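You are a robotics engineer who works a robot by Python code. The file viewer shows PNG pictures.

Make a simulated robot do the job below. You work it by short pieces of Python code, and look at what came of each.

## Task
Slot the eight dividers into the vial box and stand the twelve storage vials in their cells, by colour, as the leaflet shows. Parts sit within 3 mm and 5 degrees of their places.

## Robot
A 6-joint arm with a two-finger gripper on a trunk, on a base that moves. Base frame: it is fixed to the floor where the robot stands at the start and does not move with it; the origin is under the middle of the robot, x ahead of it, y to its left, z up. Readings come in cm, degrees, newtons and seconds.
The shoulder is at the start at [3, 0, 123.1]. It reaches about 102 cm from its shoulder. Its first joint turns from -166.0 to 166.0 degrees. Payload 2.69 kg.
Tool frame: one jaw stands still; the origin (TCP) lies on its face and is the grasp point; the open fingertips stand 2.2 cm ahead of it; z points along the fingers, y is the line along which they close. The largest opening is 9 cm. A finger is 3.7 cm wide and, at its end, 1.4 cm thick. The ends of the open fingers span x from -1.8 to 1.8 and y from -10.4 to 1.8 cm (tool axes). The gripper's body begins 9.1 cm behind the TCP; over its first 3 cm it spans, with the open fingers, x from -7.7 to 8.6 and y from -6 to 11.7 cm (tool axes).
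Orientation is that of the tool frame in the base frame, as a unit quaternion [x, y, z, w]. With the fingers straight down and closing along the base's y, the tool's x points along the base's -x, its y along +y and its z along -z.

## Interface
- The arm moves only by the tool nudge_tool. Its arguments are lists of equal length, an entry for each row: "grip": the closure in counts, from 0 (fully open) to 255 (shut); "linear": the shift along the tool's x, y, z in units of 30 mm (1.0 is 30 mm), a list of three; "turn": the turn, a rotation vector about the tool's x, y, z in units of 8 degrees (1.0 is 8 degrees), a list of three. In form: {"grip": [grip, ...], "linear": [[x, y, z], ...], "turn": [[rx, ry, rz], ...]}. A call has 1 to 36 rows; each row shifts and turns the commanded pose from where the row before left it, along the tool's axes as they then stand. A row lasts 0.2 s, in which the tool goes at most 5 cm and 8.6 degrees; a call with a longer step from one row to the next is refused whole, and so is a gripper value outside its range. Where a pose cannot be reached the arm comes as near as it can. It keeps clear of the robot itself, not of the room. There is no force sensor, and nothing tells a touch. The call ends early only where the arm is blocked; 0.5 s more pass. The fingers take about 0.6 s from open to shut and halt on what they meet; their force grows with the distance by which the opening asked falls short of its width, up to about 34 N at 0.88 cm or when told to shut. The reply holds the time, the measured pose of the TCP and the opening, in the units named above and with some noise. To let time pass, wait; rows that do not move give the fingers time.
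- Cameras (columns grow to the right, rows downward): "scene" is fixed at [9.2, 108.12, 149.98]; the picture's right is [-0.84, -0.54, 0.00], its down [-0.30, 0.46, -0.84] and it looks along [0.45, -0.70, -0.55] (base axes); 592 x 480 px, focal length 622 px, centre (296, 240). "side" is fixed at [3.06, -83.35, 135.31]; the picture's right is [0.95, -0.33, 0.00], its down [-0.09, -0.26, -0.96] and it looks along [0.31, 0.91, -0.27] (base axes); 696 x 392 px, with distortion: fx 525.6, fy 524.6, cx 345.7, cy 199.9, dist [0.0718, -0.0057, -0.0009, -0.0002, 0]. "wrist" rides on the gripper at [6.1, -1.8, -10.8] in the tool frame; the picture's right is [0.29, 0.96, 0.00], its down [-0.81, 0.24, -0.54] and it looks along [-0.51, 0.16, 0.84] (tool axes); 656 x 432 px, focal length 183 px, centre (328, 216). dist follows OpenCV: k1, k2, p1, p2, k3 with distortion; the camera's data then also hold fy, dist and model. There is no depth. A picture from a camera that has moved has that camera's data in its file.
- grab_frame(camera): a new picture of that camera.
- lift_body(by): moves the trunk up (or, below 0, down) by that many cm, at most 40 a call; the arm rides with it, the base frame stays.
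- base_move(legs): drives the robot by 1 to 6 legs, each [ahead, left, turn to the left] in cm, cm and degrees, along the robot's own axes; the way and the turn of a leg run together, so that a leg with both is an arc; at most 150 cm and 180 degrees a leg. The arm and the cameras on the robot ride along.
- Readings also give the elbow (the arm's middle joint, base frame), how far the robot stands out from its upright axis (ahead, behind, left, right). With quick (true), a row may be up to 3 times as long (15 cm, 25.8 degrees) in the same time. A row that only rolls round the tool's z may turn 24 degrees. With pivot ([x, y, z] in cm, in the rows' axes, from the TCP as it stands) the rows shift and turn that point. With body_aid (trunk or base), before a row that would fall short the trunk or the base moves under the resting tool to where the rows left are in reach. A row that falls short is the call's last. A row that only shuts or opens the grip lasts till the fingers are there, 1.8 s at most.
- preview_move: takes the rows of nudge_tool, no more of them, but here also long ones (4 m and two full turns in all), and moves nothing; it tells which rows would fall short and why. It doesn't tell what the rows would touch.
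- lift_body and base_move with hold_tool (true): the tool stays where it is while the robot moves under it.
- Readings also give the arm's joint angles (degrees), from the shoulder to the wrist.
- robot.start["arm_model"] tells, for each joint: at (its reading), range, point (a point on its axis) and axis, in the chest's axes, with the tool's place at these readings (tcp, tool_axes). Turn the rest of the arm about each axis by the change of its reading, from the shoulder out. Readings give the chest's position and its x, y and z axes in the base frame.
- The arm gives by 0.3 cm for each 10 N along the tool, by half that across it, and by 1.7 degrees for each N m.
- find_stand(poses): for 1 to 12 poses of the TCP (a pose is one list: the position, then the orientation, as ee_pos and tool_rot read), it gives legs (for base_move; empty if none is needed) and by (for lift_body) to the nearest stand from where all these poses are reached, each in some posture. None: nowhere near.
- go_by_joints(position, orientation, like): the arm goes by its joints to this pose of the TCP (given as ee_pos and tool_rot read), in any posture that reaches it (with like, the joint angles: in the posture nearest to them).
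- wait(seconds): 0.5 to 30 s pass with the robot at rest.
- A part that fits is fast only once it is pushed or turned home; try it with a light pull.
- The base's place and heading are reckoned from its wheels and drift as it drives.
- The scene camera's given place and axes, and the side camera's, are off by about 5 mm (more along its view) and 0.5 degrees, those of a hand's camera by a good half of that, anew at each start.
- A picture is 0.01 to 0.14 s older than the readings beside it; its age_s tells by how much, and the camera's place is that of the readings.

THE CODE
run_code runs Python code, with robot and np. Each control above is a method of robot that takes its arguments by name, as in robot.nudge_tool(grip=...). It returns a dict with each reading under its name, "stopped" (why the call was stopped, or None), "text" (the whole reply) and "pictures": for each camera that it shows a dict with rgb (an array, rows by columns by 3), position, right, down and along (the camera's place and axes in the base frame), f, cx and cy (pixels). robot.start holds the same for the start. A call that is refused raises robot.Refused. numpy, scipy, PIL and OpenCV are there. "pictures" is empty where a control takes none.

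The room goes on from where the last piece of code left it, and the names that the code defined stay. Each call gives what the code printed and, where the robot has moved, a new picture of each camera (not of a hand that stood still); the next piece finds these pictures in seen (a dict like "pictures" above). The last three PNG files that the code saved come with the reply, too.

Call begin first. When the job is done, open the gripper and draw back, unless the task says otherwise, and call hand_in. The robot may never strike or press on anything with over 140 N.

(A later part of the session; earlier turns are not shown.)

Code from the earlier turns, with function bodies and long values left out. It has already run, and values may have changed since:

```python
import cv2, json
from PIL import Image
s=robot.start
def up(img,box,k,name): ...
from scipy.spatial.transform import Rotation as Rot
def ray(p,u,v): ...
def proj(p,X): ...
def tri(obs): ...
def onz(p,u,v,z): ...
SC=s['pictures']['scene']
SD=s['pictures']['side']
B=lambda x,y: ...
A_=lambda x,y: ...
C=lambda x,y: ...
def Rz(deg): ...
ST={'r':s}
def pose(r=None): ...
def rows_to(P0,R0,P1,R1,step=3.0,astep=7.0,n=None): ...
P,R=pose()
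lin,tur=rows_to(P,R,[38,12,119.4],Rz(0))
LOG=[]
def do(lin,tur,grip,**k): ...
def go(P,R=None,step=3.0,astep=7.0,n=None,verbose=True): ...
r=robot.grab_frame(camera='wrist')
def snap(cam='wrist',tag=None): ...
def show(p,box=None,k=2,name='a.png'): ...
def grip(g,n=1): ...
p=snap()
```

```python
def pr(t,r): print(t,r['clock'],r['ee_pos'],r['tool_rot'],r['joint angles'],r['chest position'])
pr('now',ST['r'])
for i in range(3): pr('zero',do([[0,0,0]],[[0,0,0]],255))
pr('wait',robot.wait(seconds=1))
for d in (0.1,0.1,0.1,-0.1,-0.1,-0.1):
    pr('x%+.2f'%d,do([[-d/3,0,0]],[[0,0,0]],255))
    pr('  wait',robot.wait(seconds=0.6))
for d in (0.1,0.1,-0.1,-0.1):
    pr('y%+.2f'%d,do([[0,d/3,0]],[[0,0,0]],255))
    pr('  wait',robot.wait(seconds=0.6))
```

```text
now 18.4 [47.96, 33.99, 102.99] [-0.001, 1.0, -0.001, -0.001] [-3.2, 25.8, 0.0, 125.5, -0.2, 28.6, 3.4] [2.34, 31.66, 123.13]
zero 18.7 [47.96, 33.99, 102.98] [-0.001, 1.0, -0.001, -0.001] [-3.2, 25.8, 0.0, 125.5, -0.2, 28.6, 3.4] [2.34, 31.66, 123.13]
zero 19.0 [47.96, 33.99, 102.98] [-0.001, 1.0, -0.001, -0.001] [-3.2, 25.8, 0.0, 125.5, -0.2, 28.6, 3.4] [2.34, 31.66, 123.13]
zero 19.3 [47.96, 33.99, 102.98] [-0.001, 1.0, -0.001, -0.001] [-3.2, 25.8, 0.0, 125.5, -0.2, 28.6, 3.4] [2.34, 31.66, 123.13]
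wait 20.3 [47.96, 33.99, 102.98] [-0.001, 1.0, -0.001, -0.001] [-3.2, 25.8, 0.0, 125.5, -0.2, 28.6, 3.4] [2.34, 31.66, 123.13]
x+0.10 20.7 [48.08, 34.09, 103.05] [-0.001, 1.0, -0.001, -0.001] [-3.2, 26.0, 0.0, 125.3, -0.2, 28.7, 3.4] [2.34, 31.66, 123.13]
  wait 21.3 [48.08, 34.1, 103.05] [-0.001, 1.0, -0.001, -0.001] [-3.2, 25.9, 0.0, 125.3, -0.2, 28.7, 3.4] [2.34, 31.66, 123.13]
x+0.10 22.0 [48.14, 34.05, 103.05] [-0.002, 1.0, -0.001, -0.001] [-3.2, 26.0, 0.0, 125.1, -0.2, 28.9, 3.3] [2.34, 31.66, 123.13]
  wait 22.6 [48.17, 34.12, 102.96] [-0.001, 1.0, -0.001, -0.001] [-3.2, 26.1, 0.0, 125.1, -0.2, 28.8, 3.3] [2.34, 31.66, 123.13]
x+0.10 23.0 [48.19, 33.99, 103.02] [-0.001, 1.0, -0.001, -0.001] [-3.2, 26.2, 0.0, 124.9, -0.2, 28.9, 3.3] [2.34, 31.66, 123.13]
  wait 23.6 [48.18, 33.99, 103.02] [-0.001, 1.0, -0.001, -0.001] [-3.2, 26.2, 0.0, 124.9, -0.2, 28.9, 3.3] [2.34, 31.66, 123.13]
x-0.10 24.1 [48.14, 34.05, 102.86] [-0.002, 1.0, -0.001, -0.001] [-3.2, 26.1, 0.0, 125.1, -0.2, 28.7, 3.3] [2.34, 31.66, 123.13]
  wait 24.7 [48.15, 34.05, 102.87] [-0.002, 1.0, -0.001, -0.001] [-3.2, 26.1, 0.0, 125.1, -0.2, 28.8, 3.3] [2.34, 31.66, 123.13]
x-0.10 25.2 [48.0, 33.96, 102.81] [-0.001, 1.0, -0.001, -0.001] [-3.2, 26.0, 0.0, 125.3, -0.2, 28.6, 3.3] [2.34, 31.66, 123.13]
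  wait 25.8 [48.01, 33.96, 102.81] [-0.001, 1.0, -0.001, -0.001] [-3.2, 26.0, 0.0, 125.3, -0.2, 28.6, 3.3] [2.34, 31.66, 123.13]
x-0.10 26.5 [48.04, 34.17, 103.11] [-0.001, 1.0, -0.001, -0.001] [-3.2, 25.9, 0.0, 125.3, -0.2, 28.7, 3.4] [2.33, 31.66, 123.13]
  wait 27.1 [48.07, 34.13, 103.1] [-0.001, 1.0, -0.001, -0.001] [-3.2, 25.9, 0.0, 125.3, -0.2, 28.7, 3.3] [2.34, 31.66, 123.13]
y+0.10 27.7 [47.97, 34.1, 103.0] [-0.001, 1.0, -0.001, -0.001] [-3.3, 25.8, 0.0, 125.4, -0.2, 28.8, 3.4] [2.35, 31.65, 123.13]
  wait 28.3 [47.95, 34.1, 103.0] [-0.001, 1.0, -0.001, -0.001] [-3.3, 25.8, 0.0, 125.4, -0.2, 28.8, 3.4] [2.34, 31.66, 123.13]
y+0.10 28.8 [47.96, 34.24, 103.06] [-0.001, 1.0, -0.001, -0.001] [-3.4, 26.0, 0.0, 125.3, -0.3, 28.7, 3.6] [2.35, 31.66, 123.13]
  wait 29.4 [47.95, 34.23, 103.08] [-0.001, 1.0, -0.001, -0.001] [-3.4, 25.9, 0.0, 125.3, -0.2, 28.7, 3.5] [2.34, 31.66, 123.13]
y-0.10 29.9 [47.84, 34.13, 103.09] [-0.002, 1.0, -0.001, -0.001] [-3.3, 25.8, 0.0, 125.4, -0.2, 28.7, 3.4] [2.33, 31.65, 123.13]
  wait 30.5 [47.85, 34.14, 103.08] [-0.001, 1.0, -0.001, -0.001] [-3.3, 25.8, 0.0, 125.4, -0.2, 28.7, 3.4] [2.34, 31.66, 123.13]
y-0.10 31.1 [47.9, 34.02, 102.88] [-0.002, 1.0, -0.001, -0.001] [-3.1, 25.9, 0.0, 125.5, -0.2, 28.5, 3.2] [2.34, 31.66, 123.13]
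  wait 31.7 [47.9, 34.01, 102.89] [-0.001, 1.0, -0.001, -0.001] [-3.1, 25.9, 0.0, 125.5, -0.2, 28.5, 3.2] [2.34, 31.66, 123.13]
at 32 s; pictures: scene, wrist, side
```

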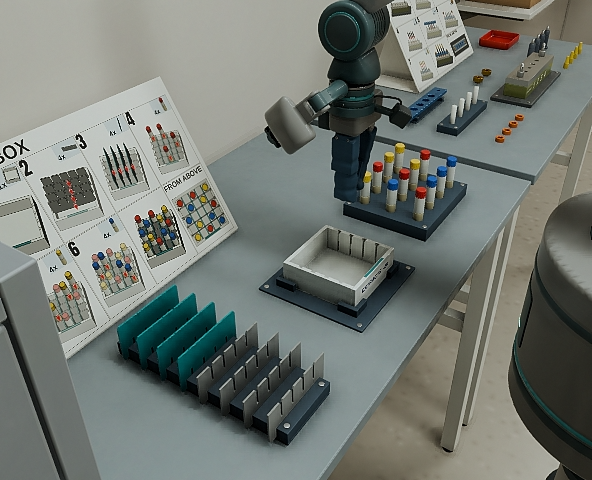

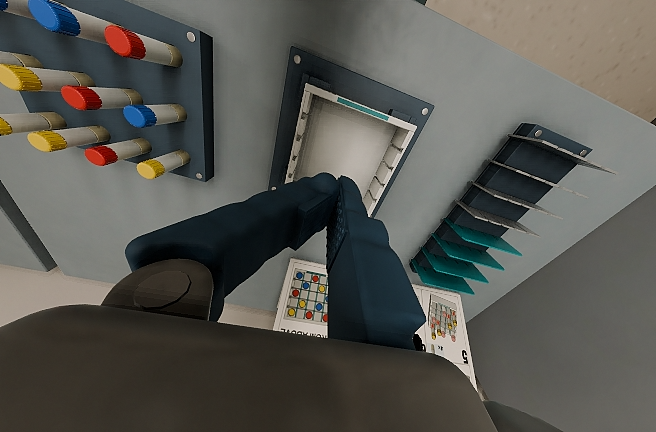

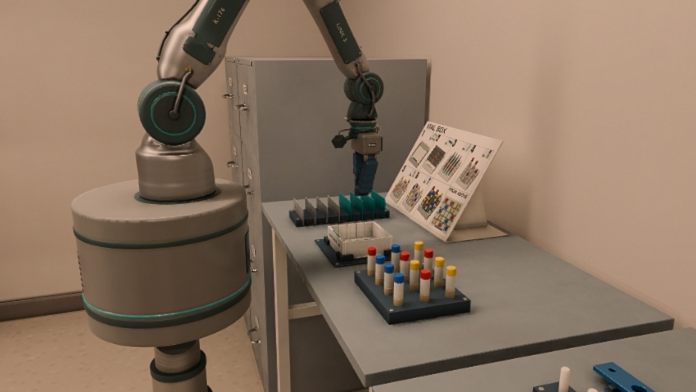

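```python
def gray(p): return p['rgb'].astype(np.float32).mean(2)
def blob(p,u,v,rad=6,it=3):
    g=gray(p)
    for _ in range(it):
        x0,y0=int(round(u))-rad,int(round(v))-rad
        if x0<0 or y0<0 or x0+2*rad+1>g.shape[1] or y0+2*rad+1>g.shape[0]: return None
        w=g[y0:y0+2*rad+1,x0:x0+2*rad+1]
        lo=np.percentile(w,35);hi=w.max()
        m=np.clip((w-lo)/(hi-lo+1e-6)-0.25,0,0.4)
        yy,xx=np.mgrid[0:2*rad+1,0:2*rad+1]
        u=x0+(m*xx).sum()/m.sum();v=y0+(m*yy).sum()/m.sum()
    return np.array([u,v])
rng=np.random.default_rng(0)
cum=np.zeros(3);EX=[]
for i in range(14):
    d=rng.normal(0,0.1,3)-cum*0.7;cum=cum+d
    r=do([[-d[0]/3,d[1]/3,-d[2]/3]],[[0,0,0]],255)
    r=robot.wait(seconds=0.5);ST['r']=r
    p=snap()
    f=np.r_[blob(p,297,59),blob(p,424,110),blob(p,190,36,7),blob(p,199,175,4)]
    EX.append((cum.copy(),np.array(r['ee_pos']),f,np.array(r['joint angles']),p['position']))
    print(cum,np.array(r['ee_pos'])-cum,f)
Cm=np.array([e[0] for e in EX]);Em=np.array([e[1] for e in EX]);F=np.array([e[2] for e in EX])
for nm,X in (('cmd',Cm),('read',Em)):
    X1=np.c_[X-X.mean(0),np.ones(len(X))]
    c,*_=np.linalg.lstsq(X1,F,rcond=None);print(nm,(F-X1@c).std(0));print(c[:3])
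```

```text
[ 0.013 -0.013  0.064] [ 47.987  33.883 102.956] [297.297  58.795 425.073 111.193 191.666  36.046 199.212 174.988]
[ 0.014 -0.058  0.055] [ 48.036  33.948 102.945] [297.545  57.708 425.43  110.277 191.259  34.625 199.169 174.439]
[ 0.135  0.077 -0.054] [ 47.975  33.983 102.994] [296.593  56.669 425.202 109.388 189.625  33.331 197.859 174.026]
[-0.086 -0.039 -0.012] [ 47.966  33.869 102.752] [297.588  58.687 426.064 111.3   191.151  35.688 199.093 175.359]
[-0.258 -0.034 -0.128] [ 48.048  34.074 102.978] [296.563  60.749 425.133 113.329 190.536  38.411 198.363 176.724]
[-0.151 -0.065 -0.07 ] [ 47.991  33.955 102.99 ] [296.685  59.672 424.842 112.074 190.758  37.144 198.661 175.878]
[-0.004  0.085 -0.034] [ 47.904  34.005 102.834] [295.804  57.729 424.281 110.734 188.921  34.699 197.349 174.698]
[ 0.135 -0.041  0.025] [ 47.875  34.031 102.985] [297.049  57.579 425.156 110.207 190.682  34.418 198.7   174.308]
[ 0.131 -0.003 -0.067] [ 47.939  34.063 102.997] [296.206  56.619 425.244 109.811 188.917  33.066 197.355 174.04 ]
[-0.053 -0.047  0.002] [ 48.073  34.167 102.978] [296.173  57.888 424.181 110.345 189.796  34.916 197.994 174.667]
[-0.117 -0.035 -0.015] [ 47.987  34.135 102.955] [295.952  59.231 424.104 111.7   189.792  36.262 198.179 175.397]
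[0.019 0.011 0.031] [ 48.031  34.029 102.989] [296.298  57.489 424.299 109.97  190.115  34.479 198.268 173.815]
[-0.06  -0.01   0.088] [ 47.97   34.07  102.952] [296.579  58.749 424.16  111.018 191.143  36.063 199.005 174.778]
[ 0.131 -0.129  0.178] [ 47.889  33.949 102.812] [297.734  58.393 425.221 110.779 192.332  35.616 199.912 174.647]
cmd [0.444 0.436 0.487 0.436 0.531 0.564 0.354 0.322]
[[  0.921  -8.386   2.552  -6.953  -2.213 -10.796  -1.489  -4.851]
 [ -5.838  -5.05   -6.014  -4.629  -7.211  -5.552  -5.506  -4.343]
 [  1.909   1.802  -3.999  -0.684   8.015   3.453   6.111  -2.1  ]]
read [0.227 0.37  0.299 0.345 0.361 0.479 0.28  0.317]
[[  0.822 -12.164   2.575 -10.478  -3.523 -15.336  -2.387  -7.333]
 [ -5.403  -2.238  -3.799  -1.43   -7.846  -2.998  -5.752  -1.075]
 [  0.596   4.305  -3.575   1.971   5.937   6.08    4.253   0.3  ]]
at 46 s; pictures: scene, wrist, side
```

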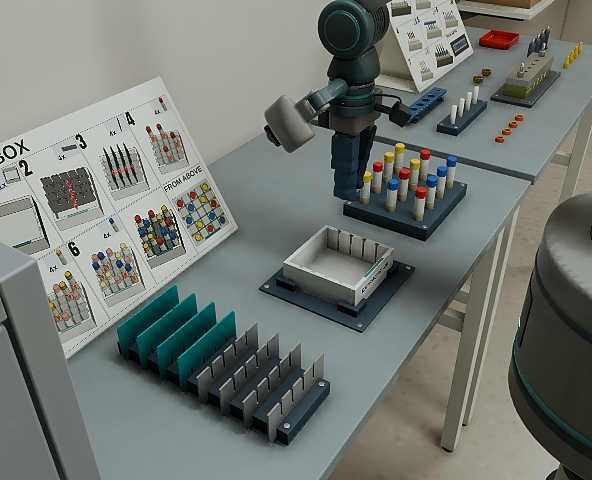

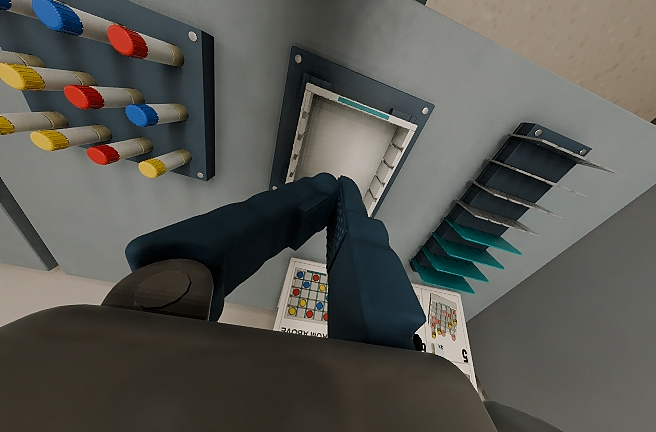

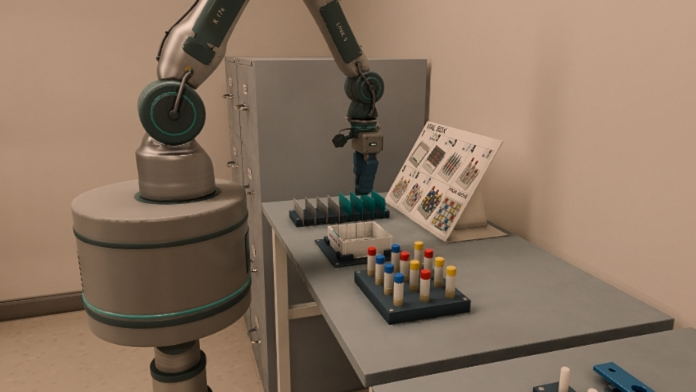

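```python
AM=s['arm_model']
def fk(q,chest=None,axes=None):
    P=np.array(AM['tcp'],float);Rm=np.array(AM['tool_axes'],float).T
    for j in range(6,-1,-1):
        ax=np.array(AM['axis'][j],float)
        if not ax.any(): continue
        ax/=np.linalg.norm(ax)
        Rj=Rot.from_rotvec(ax*(q[j]-AM['at'][j]),degrees=True).as_matrix()
        pt=np.array(AM['point'][j]);P=pt+Rj@(P-pt);Rm=Rj@Rm
    if chest is not None:
        A=np.array(axes).T if axes is not None else np.eye(3)
        P=np.array(chest)+A@P;Rm=A@Rm
    return P,Rot.from_matrix(Rm)
FK=np.array([fk(e[3],ST['r']['chest position'],ST['r']['chest axes'])[0] for e in EX])
FR=np.array([(fk(e[3],ST['r']['chest position'],ST['r']['chest axes'])[1]*Rz(0).inv()).as_rotvec(degrees=True) for e in EX])
print(np.c_[FK-Cm,Em-Cm,FR])
print((FK-Cm).std(0),(Em-Cm).std(0),(FK-Em).std(0))
for nm,X in (('fk',FK),('fk+read',(FK+Em)/2),('all',(FK+Em+Cm)/3),('cmd+read',(Em+Cm)/2)):
    X1=np.c_[X-X.mean(0),np.ones(len(X))]
    c,*_=np.linalg.lstsq(X1,F,rcond=None);print(nm,(F-X1@c).std(0))
for i in range(5):
    p=snap();print(np.r_[blob(p,297,59),blob(p,424,110),blob(p,190,36,7),blob(p,199,175,4)],p['position'],np.array(p['right'])*1000,np.array(p['along'])*1000)
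```

```text
[[ 47.884  33.758 103.152  47.987  33.883 102.956   0.01   -0.115   0.059]
 [ 47.897  33.878 103.124  48.036  33.948 102.945   0.004  -0.015   0.159]
 [ 47.84   33.822 103.121  47.975  33.983 102.994   0.005  -0.015   0.159]
 [ 47.954  33.783 103.079  47.966  33.869 102.752   0.005  -0.015   0.159]
 [ 47.804  33.835 103.084  48.048  34.074 102.978   0.001   0.085   0.16 ]
 [ 47.84   33.873 103.174  47.991  33.955 102.99    0.005  -0.015   0.159]
 [ 47.86   33.882 103.101  47.904  34.005 102.834   0.005  -0.015   0.159]
 [ 47.776  33.861 103.154  47.875  34.031 102.985   0.004  -0.015   0.059]
 [ 47.843  33.902 103.134  47.939  34.063 102.997   0.005  -0.015   0.059]
 [ 47.906  33.939 103.14   48.073  34.167 102.978   0.005  -0.015   0.059]
 [ 47.856  33.921 103.157  47.987  34.135 102.955   0.005  -0.015   0.059]
 [ 47.847  33.881 103.148  48.031  34.029 102.989  -0.001   0.085   0.059]
 [ 47.9    33.9   103.203  47.97   34.07  102.952   0.004  -0.015   0.159]
 [ 47.777  33.874 103.076  47.889  33.949 102.812   0.004  -0.015   0.159]]
[0.048 0.049 0.036] [0.057 0.084 0.075] [0.057 0.054 0.06 ]
fk [0.209 0.235 0.193 0.271 0.258 0.289 0.199 0.234]
fk+read [0.19  0.203 0.22  0.198 0.275 0.27  0.218 0.196]
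all [0.21  0.218 0.204 0.24  0.284 0.291 0.199 0.193]
cmd+read [0.246 0.309 0.251 0.318 0.33  0.404 0.225 0.25 ]
[297.727  58.397 425.167 110.734 192.334  35.619 199.907 174.656] [ 41.89  32.06 114.02] [-290.2  956.9   -1.3] [ 512.1  154.1 -845. ]
[297.727  58.392 425.17  110.737 192.336  35.618 199.906 174.649] [ 41.89  32.06 114.02] [-290.2  956.9   -1.3] [ 512.1  154.1 -845. ]
[297.735  58.394 425.168 110.741 192.344  35.632 199.91  174.65 ] [ 41.89  32.06 114.02] [-290.2  956.9   -1.3] [ 512.1  154.1 -845. ]
[297.733  58.392 425.149 110.716 192.34   35.631 199.917 174.649] [ 41.89  32.06 114.02] [-290.2  956.9   -1.3] [ 512.1  154.1 -845. ]
[297.734  58.395 425.173 110.739 192.334  35.626 199.92  174.644] [ 41.89  32.06 114.02] [-290.2  956.9   -1.3] [ 512.1  154.1 -845. ]
at 46 s; pictures: none, as the robot has not moved
```

```python
print('cabinet top', tri([(SC,38,262),(SD,262,61)]))
# commanded pose tracking
ST['P']=np.array([47.97,34.01,102.93])+cum
ST['R']=Rot.from_rotvec([0.1,-0.05,0.12],degrees=True)*Rz(0)
HIST=[]
def do(lin,tur,grip,**k):
    r=robot.nudge_tool(grip=[int(grip)]*len(lin) if np.isscalar(grip) else grip,linear=lin,turn=tur,**k)
    ST['r']=r
    for l,t in zip(lin,tur):
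        ST['P']=ST['P']+ST['R'].apply(np.array(l,float)*3);ST['R']=ST['R']*Rot.from_rotvec(np.array(t,float)*8,degrees=True)
    if r['stopped']: print('STOPPED',r['stopped'],r['text'])
    HIST.append((ST['P'].copy(),ST['R'],{k:v for k,v in r.items() if k not in('pictures','text')}))
    return r
def go(P,R=None,step=3.0,astep=7.0,n=None,verbose=True):
    P=np.array(P,float)
    if R is None: R=ST['R']
    elif np.isscalar(R): R=Rz(R)
    lin,tur=rows_to(ST['P'],ST['R'],P,R,step,astep,n)
    for i in range(0,len(lin),36):
        r=do(lin[i:i+36],tur[i:i+36],ST['g'])
        if r['stopped']: raise RuntimeError('stopped')
    P1,R1=pose()
    if verbose: print('at',P,'err',P1-P,'rot err',(R1*R.inv()).as_rotvec(degrees=True),'w',r['width'],'J',r['joint angles'])
    return r
def snap(cam='wrist',tag=None):
    p=robot.grab_frame(camera=cam)['pictures'][cam]
    p['state']={k:v for k,v in ST['r'].items() if k not in('pictures','text')}
    p['tag']=tag;p['cam']=cam;p['cmd']=(ST['P'].copy(),ST['R']);p['id']=len(LOG)
    LOG.append(p);return p
go([48,40,115],0)
Rv=Rot.from_rotvec(np.array([-0.84,-0.54,0])*-25,degrees=True)*Rz(-57)
print(Rv.as_matrix().T)
go([36,66,118],-57)
```

```text
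cabinet top (array([ 35.078,  93.097, 131.583]), [0.47, 0.47])
at [ 48.  40. 115.] err [-0.19  0.11 -0.02] rot err [-0.229  0.     0.229] w 0.0 J [-11.2, 13.5, 0.0, 119.6, -0.3, 46.8, 11.4]
[[-0.494  0.76   0.422]
 [ 0.839  0.544  0.002]
 [-0.228  0.355 -0.907]]
at [ 36.  66. 118.] err [-0.05  0.1   0.11] rot err [-0.311 -0.092 -0.129] w 0.0 J [-48.1, 14.3, 0.0, 112.7, -0.2, 53.0, 105.4]
at 50 s; pictures: scene, wrist, side
```

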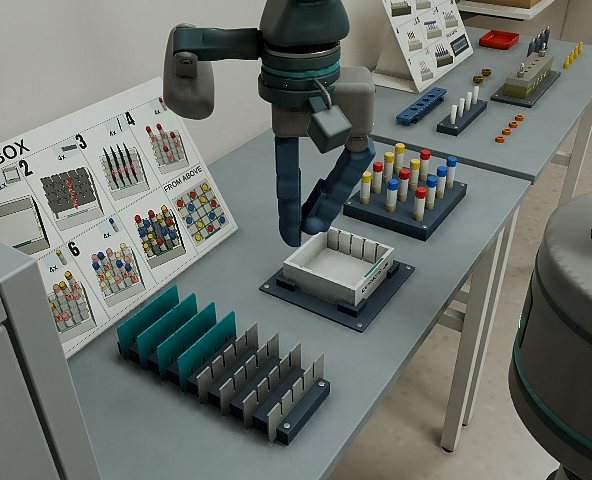

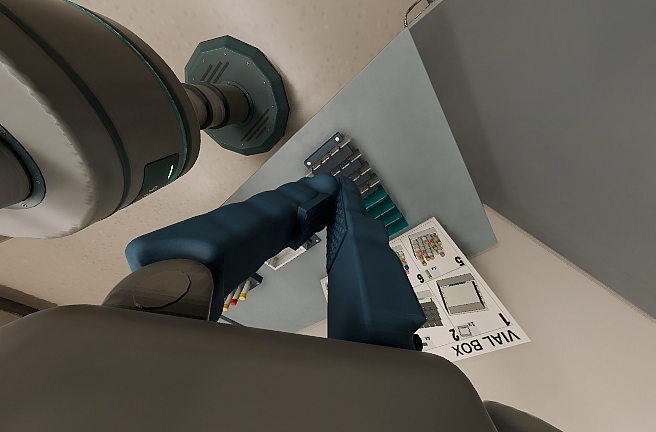

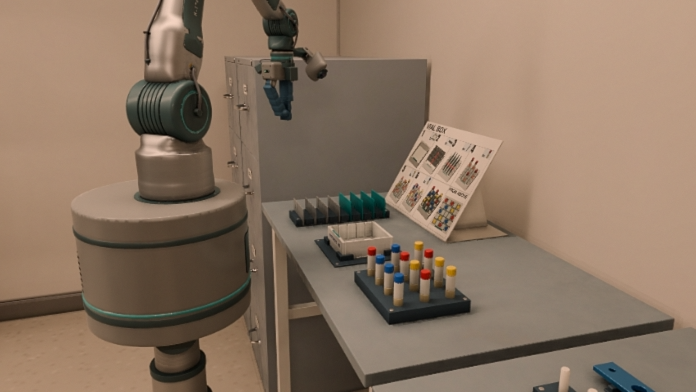

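```python
Pt=np.array([25.7,76,130.5])
xv=SC['position']-Pt;xv/=np.linalg.norm(xv)
yv=-SC['right']-xv*(-SC['right']@xv);yv/=np.linalg.norm(yv)
Rv=Rot.from_matrix(np.c_[xv,yv,np.cross(xv,yv)])
lin,tur=rows_to(ST['P'],ST['R'],Pt,Rv)
print(robot.preview_move(grip=[255]*len(lin),linear=lin,turn=tur)['text'])
go(Pt,Rv)
def rect(p,O,ex,ey,xr,yr,k):
    xs=np.arange(xr[0],xr[1],1/k);ys=np.arange(yr[0],yr[1],1/k)
    X,Y=np.meshgrid(xs,ys)
    W=np.array(O)+X[...,None]*np.array(ex)+Y[...,None]*np.array(ey)
    uv=proj(p,W.reshape(-1,3)).reshape(X.shape+(2,)).astype(np.float32)
    return cv2.remap(p['rgb'],uv[...,0],uv[...,1],cv2.INTER_CUBIC)
def gridon(im,xr,yr,k,st=1,col=(255,255,0),lab=True):
    im=im.copy()
    for x in np.arange(np.ceil(xr[0]/st)*st,xr[1],st):
        for y in np.arange(np.ceil(yr[0]/st)*st,yr[1],st):
            cv2.circle(im,(int(round((x-xr[0])*k)),int(round((y-yr[0])*k))),1,col,-1)
        if lab: cv2.putText(im,'%g'%x,(int((x-xr[0])*k)-6,12),0,0.4,(255,0,0),1)
    for y in np.arange(np.ceil(yr[0]/st)*st,yr[1],st):
        if lab: cv2.putText(im,'%g'%y,(0,int((y-yr[0])*k)+4),0,0.4,(255,0,0),1)
    return im
ims=[];FP={}
for g in (255,225,205,170):
    w=grip(g);p=snap('scene');FP[g]=p;P,R=pose();M=R.as_matrix()
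    im=rect(p,P,M[:,1],M[:,2],(-7,3),(-9,4),50);im=(255*(im/255.)**0.6).astype(np.uint8)
    ims.append(gridon(im,(-7,3),(-9,4),50));print(g,w)
Image.fromarray(np.vstack([np.hstack(ims[:2]),np.hstack(ims[2:])])).save('a.png')
```

```text
every row is in reach
at [ 25.7  76.  130.5] err [-0.05  0.18  0.03] rot err [-0.17   0.297 -0.001] w 0.0 J [-52.6, 5.9, 0.0, 107.9, 31.1, 59.9, 100.4]
255 0.0
225 1.07
205 1.81
170 2.99
at 55 s; pictures: scene, wrist, side, a.png
```

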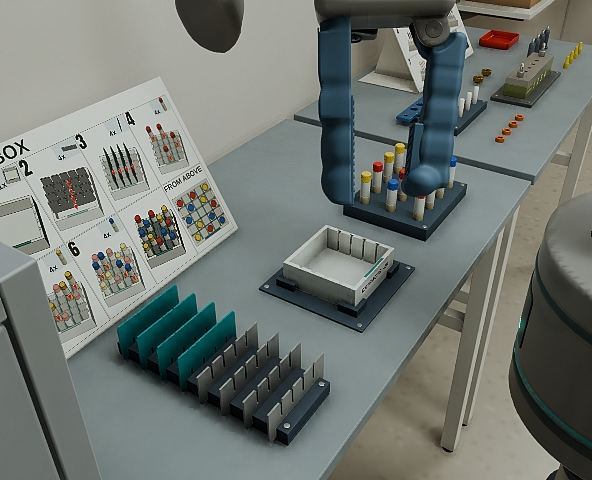

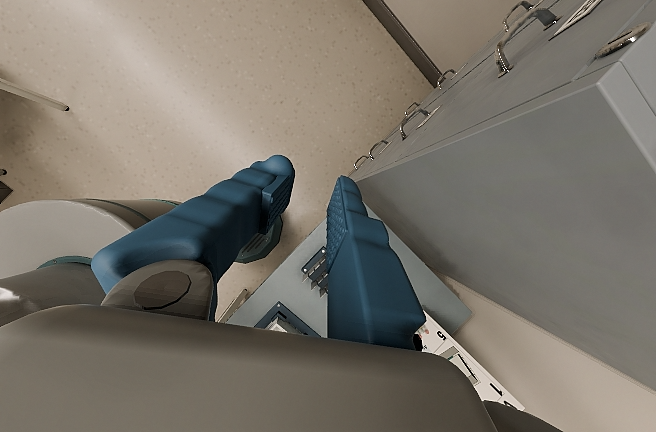

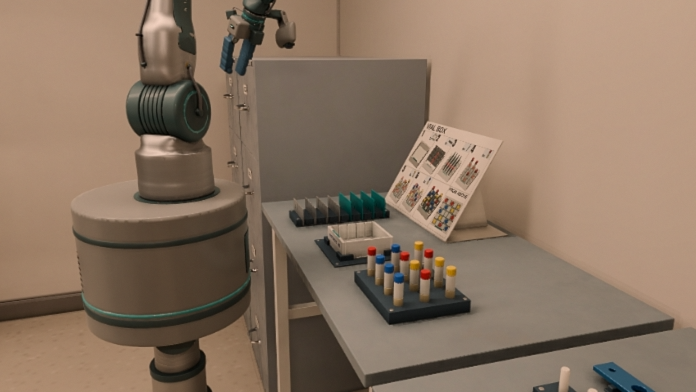

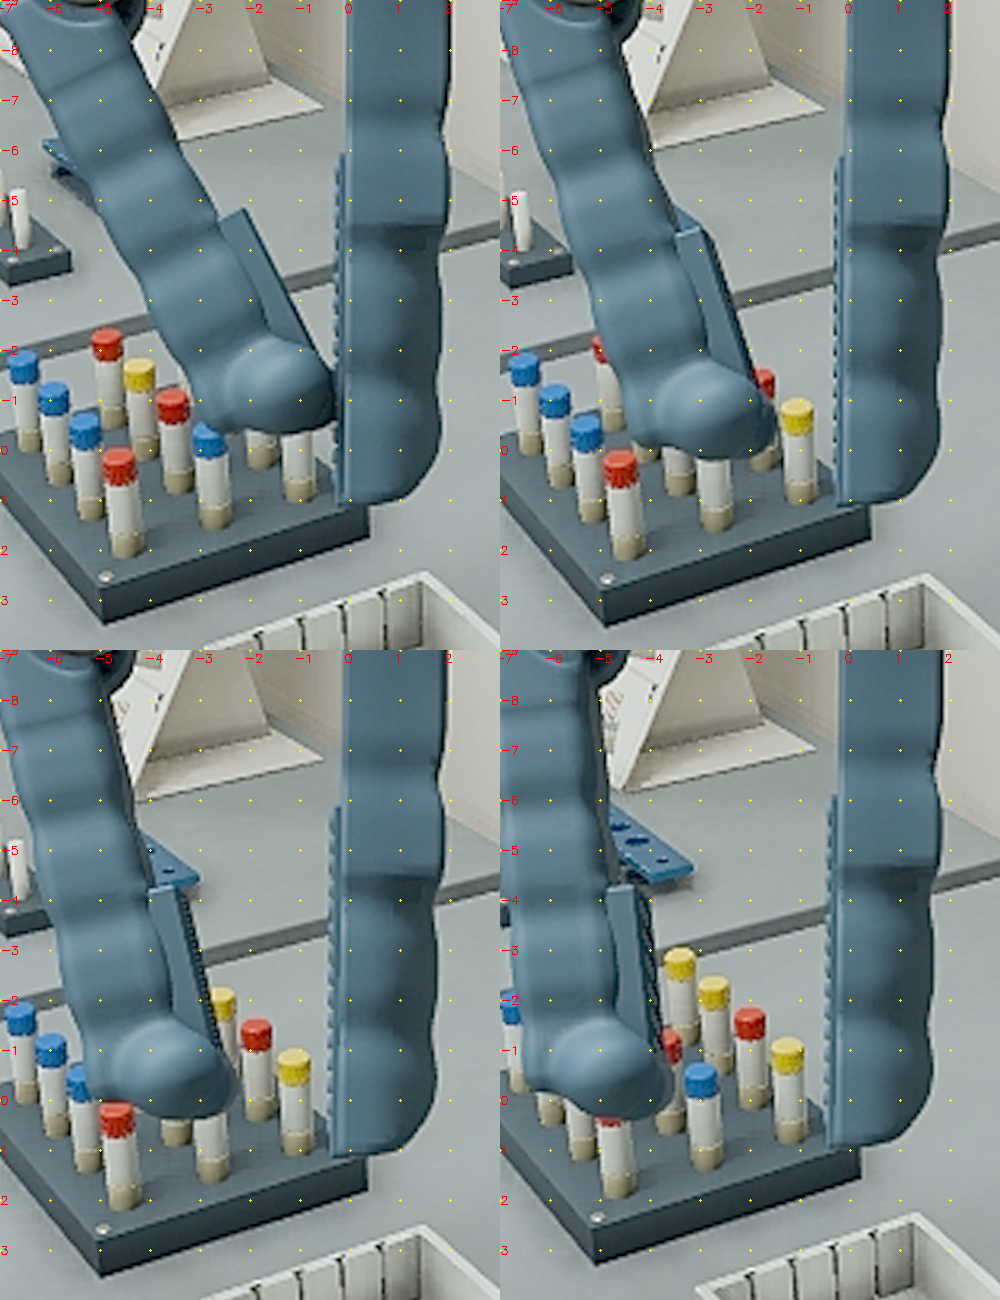

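```python
grip(205)
ims=[]
for a in (-45,-90,-135,-180):
    Ra=Rv*Rot.from_rotvec([0,0,a],degrees=True)
    if a==-135 or a==-180:
        Pp=Pt+np.array([-3,-3,3])
    else: Pp=Pt
    lin,tur=rows_to(ST['P'],ST['R'],Pp,Ra)
    t=robot.preview_move(grip=[205]*len(lin),linear=lin,turn=tur)['text'];print(t)
    go(Pp,Ra)
    p=snap('scene');FP[a]=p;P,R=pose();M=Rv.as_matrix()
    im=rect(p,P,M[:,1],M[:,2],(-5,5),(-9,4),50);im=(255*(im/255.)**0.6).astype(np.uint8)
    ims.append(gridon(im,(-5,5),(-9,4),50))
Image.fromarray(np.vstack([np.hstack(ims[:2]),np.hstack(ims[2:])])).save('a.png')
```

```text
every row is in reach
at [ 25.7  76.  130.5] err [-0.05  0.    0.03] rot err [-0.296 -0.002  0.105] w 1.79 J [-52.6, 5.7, 0.0, 108.1, 31.0, 59.9, 55.2]
every row is in reach
at [ 25.7  76.  130.5] err [ 0.03  0.24 -0.08] rot err [-0.317  0.019  0.006] w 1.79 J [-52.7, 5.7, 0.0, 108.2, 31.0, 59.6, 10.5]
every row is in reach
at [ 22.7  73.  133.5] err [-0.33  0.2  -0.08] rot err [-0.312 -0.212 -0.135] w 1.79 J [-53.7, -1.2, 0.0, 111.4, 29.8, 62.3, -31.4]
every row is in reach
at [ 22.7  73.  133.5] err [-0.1   0.12 -0.1 ] rot err [-0.209 -0.199 -0.101] w 1.79 J [-53.5, -1.2, 0.0, 111.6, 29.9, 62.3, -76.7]
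at 63 s; pictures: scene, wrist, side, a.png
```

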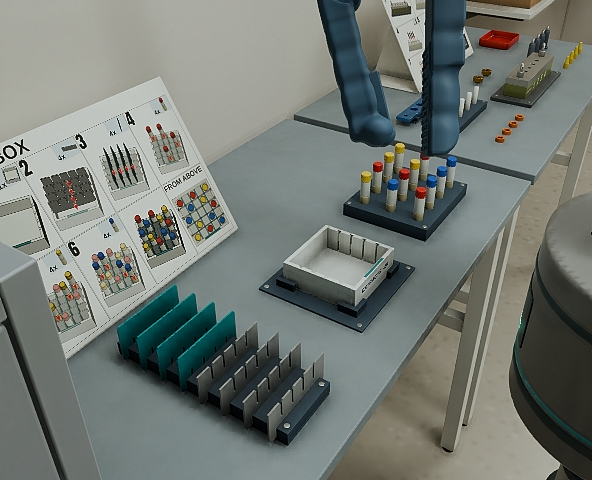

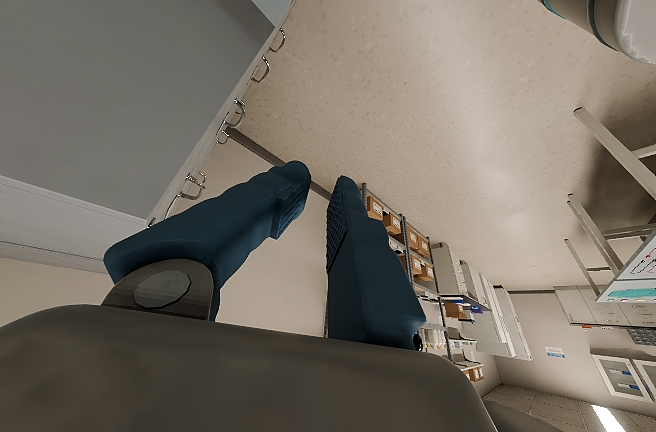

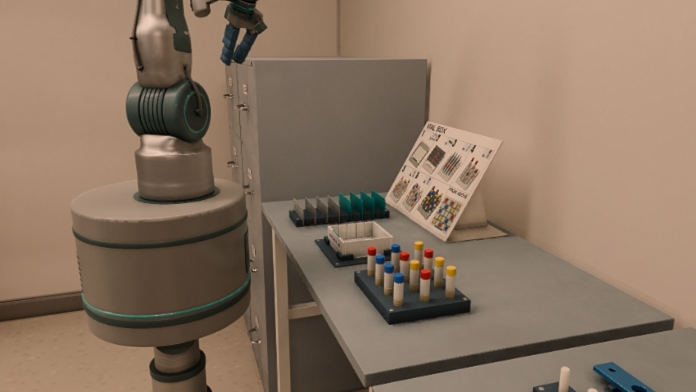

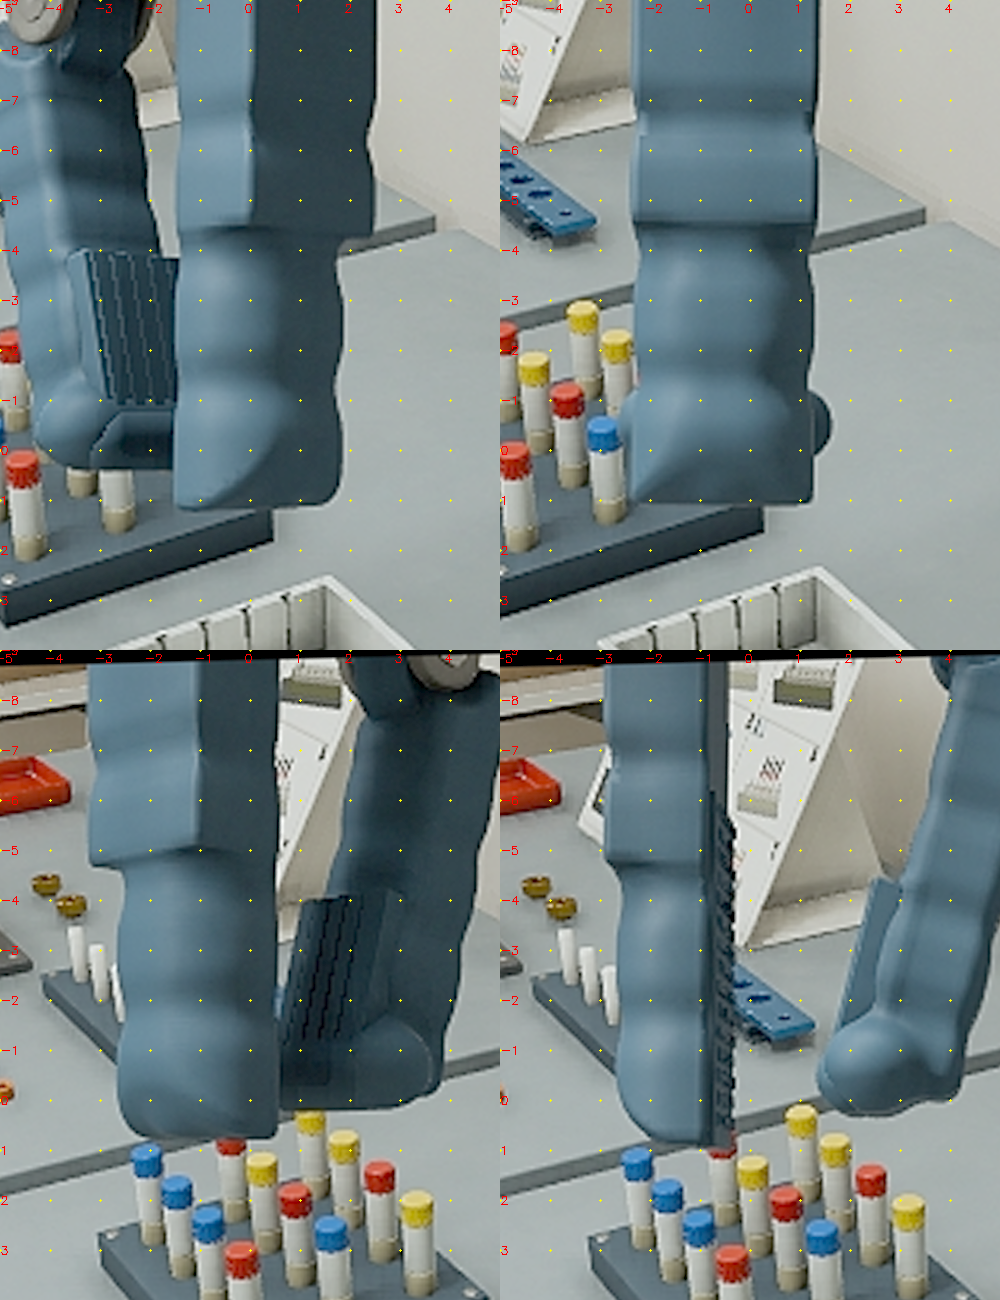

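```python
go(Pt+np.array([0,-8,0]),Rv*Rot.from_rotvec([0,0,-90],degrees=True))
go([42,45,115],0)
grip(0)
SURV=[]
def look(P,R,tag=None):
    go(P,R,verbose=False);ST['r']=robot.wait(seconds=0.5);p=snap(tag=tag);SURV.append(p);return p
p1=look([52,37,105],0)
p2=look([52,37,96],0)
p3=look([48,37,96],45)
p4=look([45,37,96],90)
show(p2,(200,0,500,260),4,'a.png');show(p3,name='b.png');show(p4,(180,0,500,260),4,'c.png')
print(ST['r']['text'])
```

```text
at [ 25.7  68.  130.5] err [-0.14  0.16  0.  ] rot err [-0.155 -0.17  -0.056] w 1.79 J [-45.4, -2.6, 0.0, 117.7, 31.5, 62.0, 3.2]
at [ 42.  45. 115.] err [ 0.13  0.11 -0.09] rot err [-0.115  0.115  0.344] w 1.79 J [-19.9, 8.8, 0.0, 126.4, -0.1, 44.8, 19.8]
clock: 79.3
ee_pos: [45.13, 37.11, 96.1]
tool_rot: [0.708, -0.706, 0.003, 0.002]
width: 8.96
joint angles: [-7.9, 33.6, 0.0, 129.9, -1.0, 16.4, -81.3]
elbow: [30.32, 34.97, 154.83]
trunk travel left (down, up): [-30.0, 24.0]
robot x, y, heading: [2.1, 31.95, 0.2]
stands out: [53.8, 27.0, 27.0, 27.0]
chest position: [2.28, 31.73, 123.04]
chest axes: [[1.0, 0.0015, -0.0028], [-0.0015, 1.0, -0.0003], [0.0028, 0.0003, 1.0]]
at 79 s; pictures: scene, wrist, side, a.png, b.png, c.png
```

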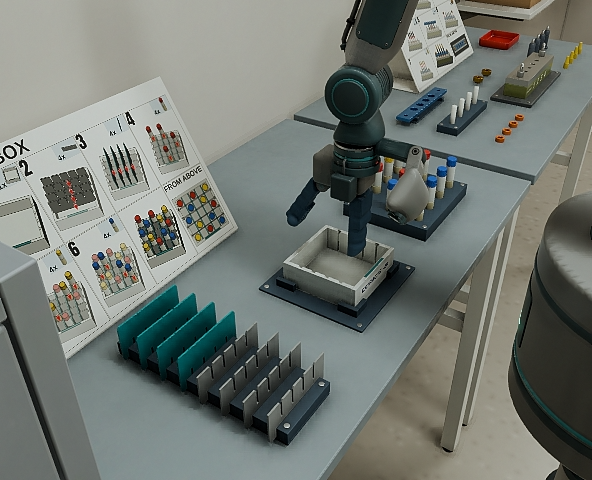

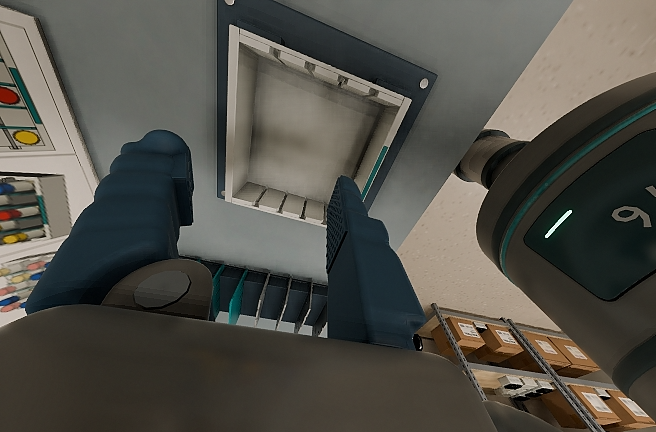

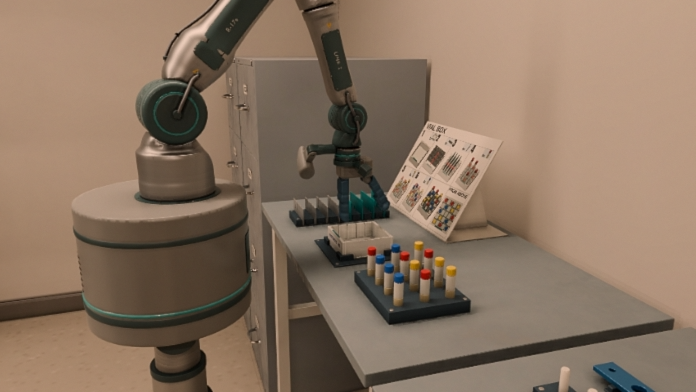

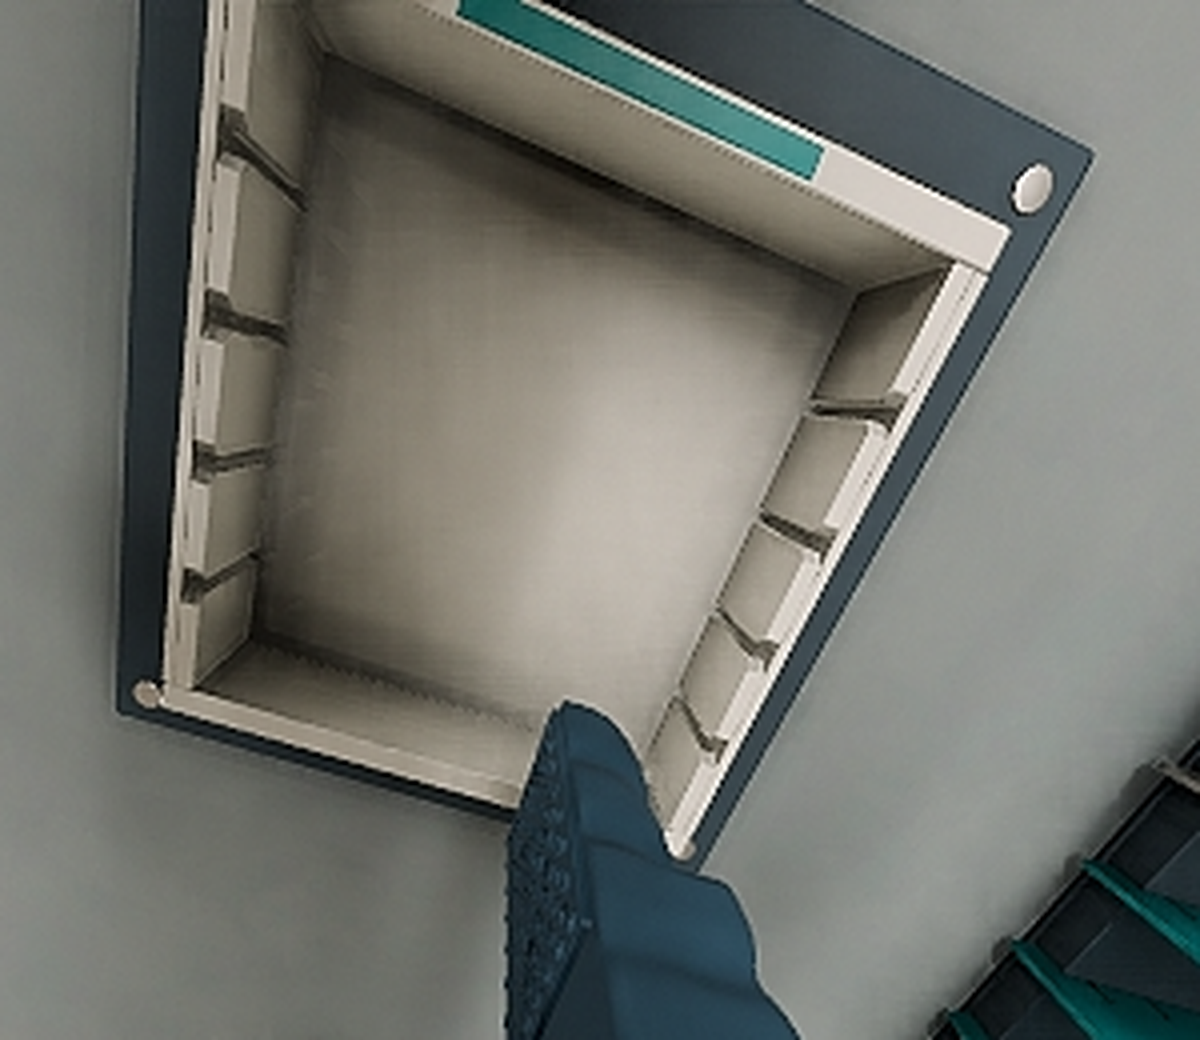

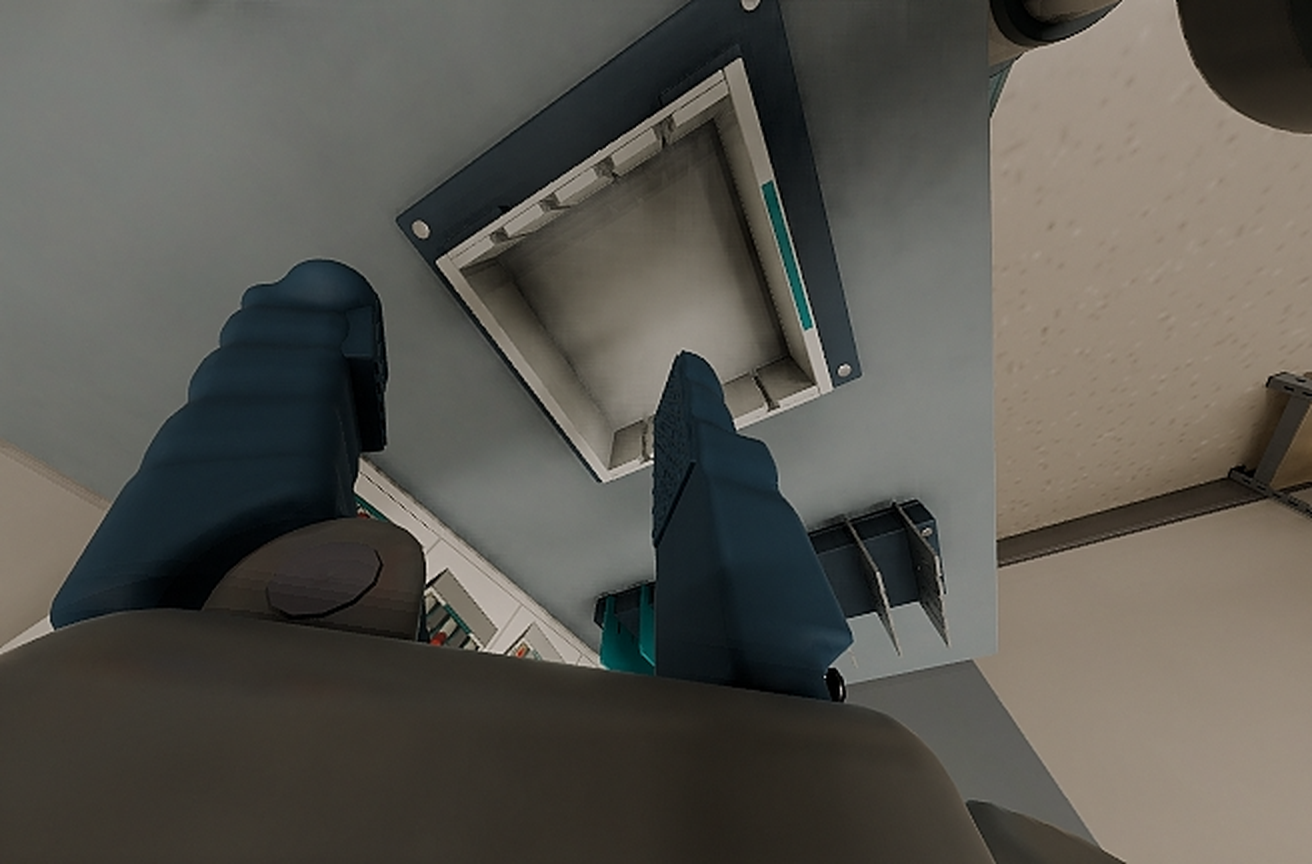

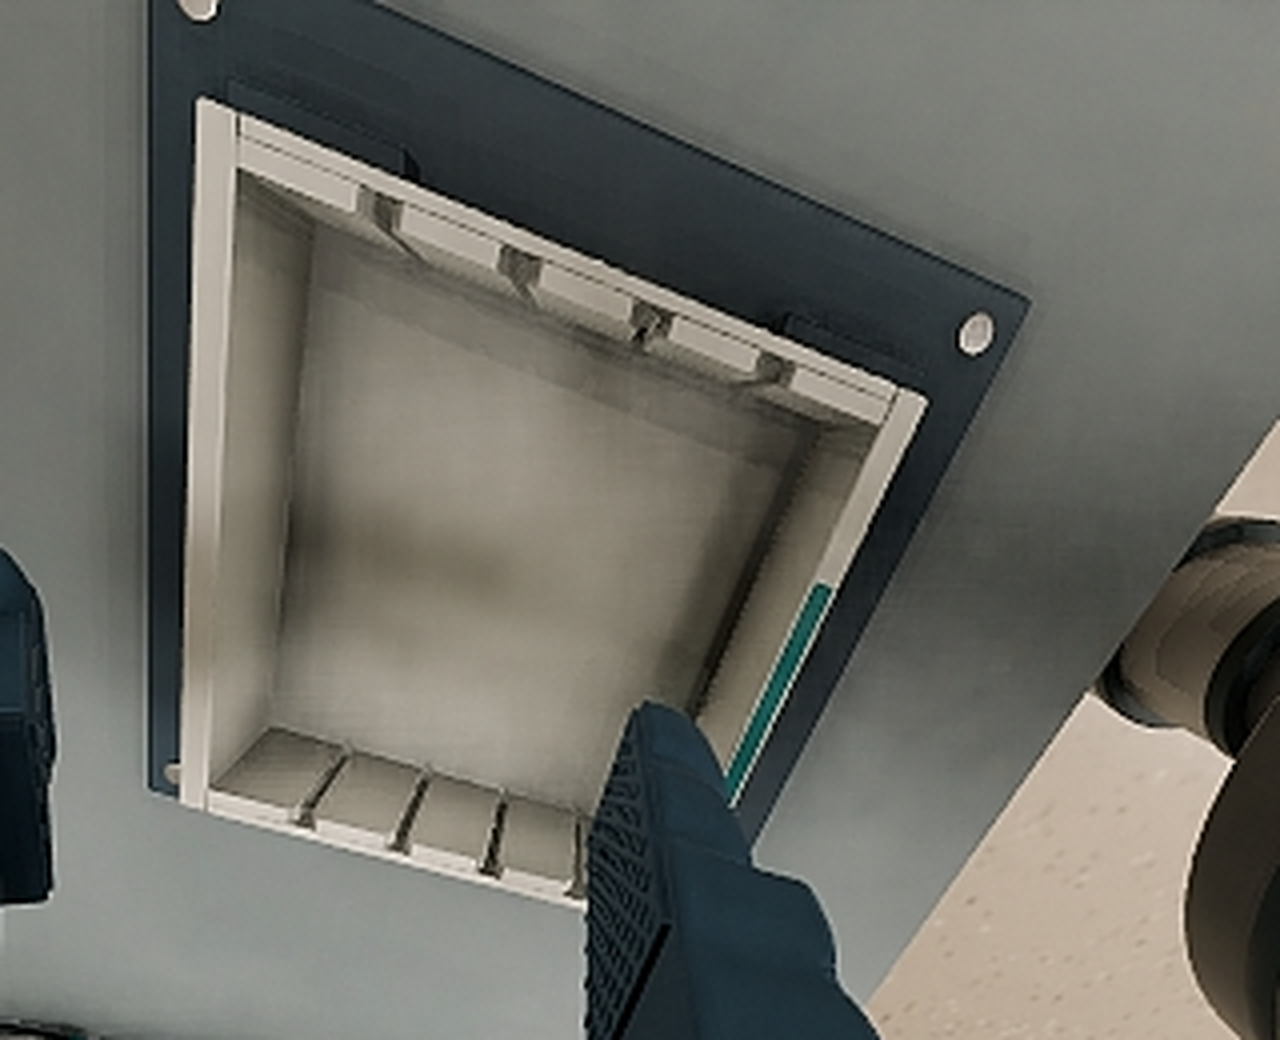

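```python
def tilt(yaw,rx=0,ry=0): return Rz(yaw)*Rot.from_rotvec([rx,ry,0],degrees=True)
look([46,35,99],135);look([46,36,106],90)
look([49,36,103],tilt(60,0,20));look([50,37,103],tilt(20,15,0));look([50,36,103],tilt(0,-15,-12))
look([52,32,98],-45);look([50,32,98],-90);look([46,31,99],-135);look([50,33,108],-90)
look([48,45,108],-45)
look([48,58,100],-90);look([58,58,100],-90);look([56,63,100],0);look([46,63,100],0)
look([40,64,99],90);look([48,64,99],90);look([56,64,99],90);look([48,52,108],45)
look([48,22,108],45);look([46,10,104],90);look([52,9,104],0);look([58,9,104],0);look([51,3,104],-90);look([50,20,110],-45)
print(len(SURV))
def sheet(ps,name,cols=3,k=1):
    ims=[]
    for p in ps:
        im=p['rgb'].copy();cv2.putText(im,str(p['id']),(10,420),0,1,(255,255,0),2);ims.append(im)
    while len(ims)%cols: ims.append(np.zeros_like(ims[0]))
    Image.fromarray(np.vstack([np.hstack(ims[i:i+cols]) for i in range(0,len(ims),cols)])).save(name)
sheet(SURV[4:13],'a.png');sheet(SURV[13:22],'b.png');sheet(SURV[22:],'c.png')
```

```text
28
at 139 s; pictures: scene, wrist, side, a.png, b.png, c.png
```

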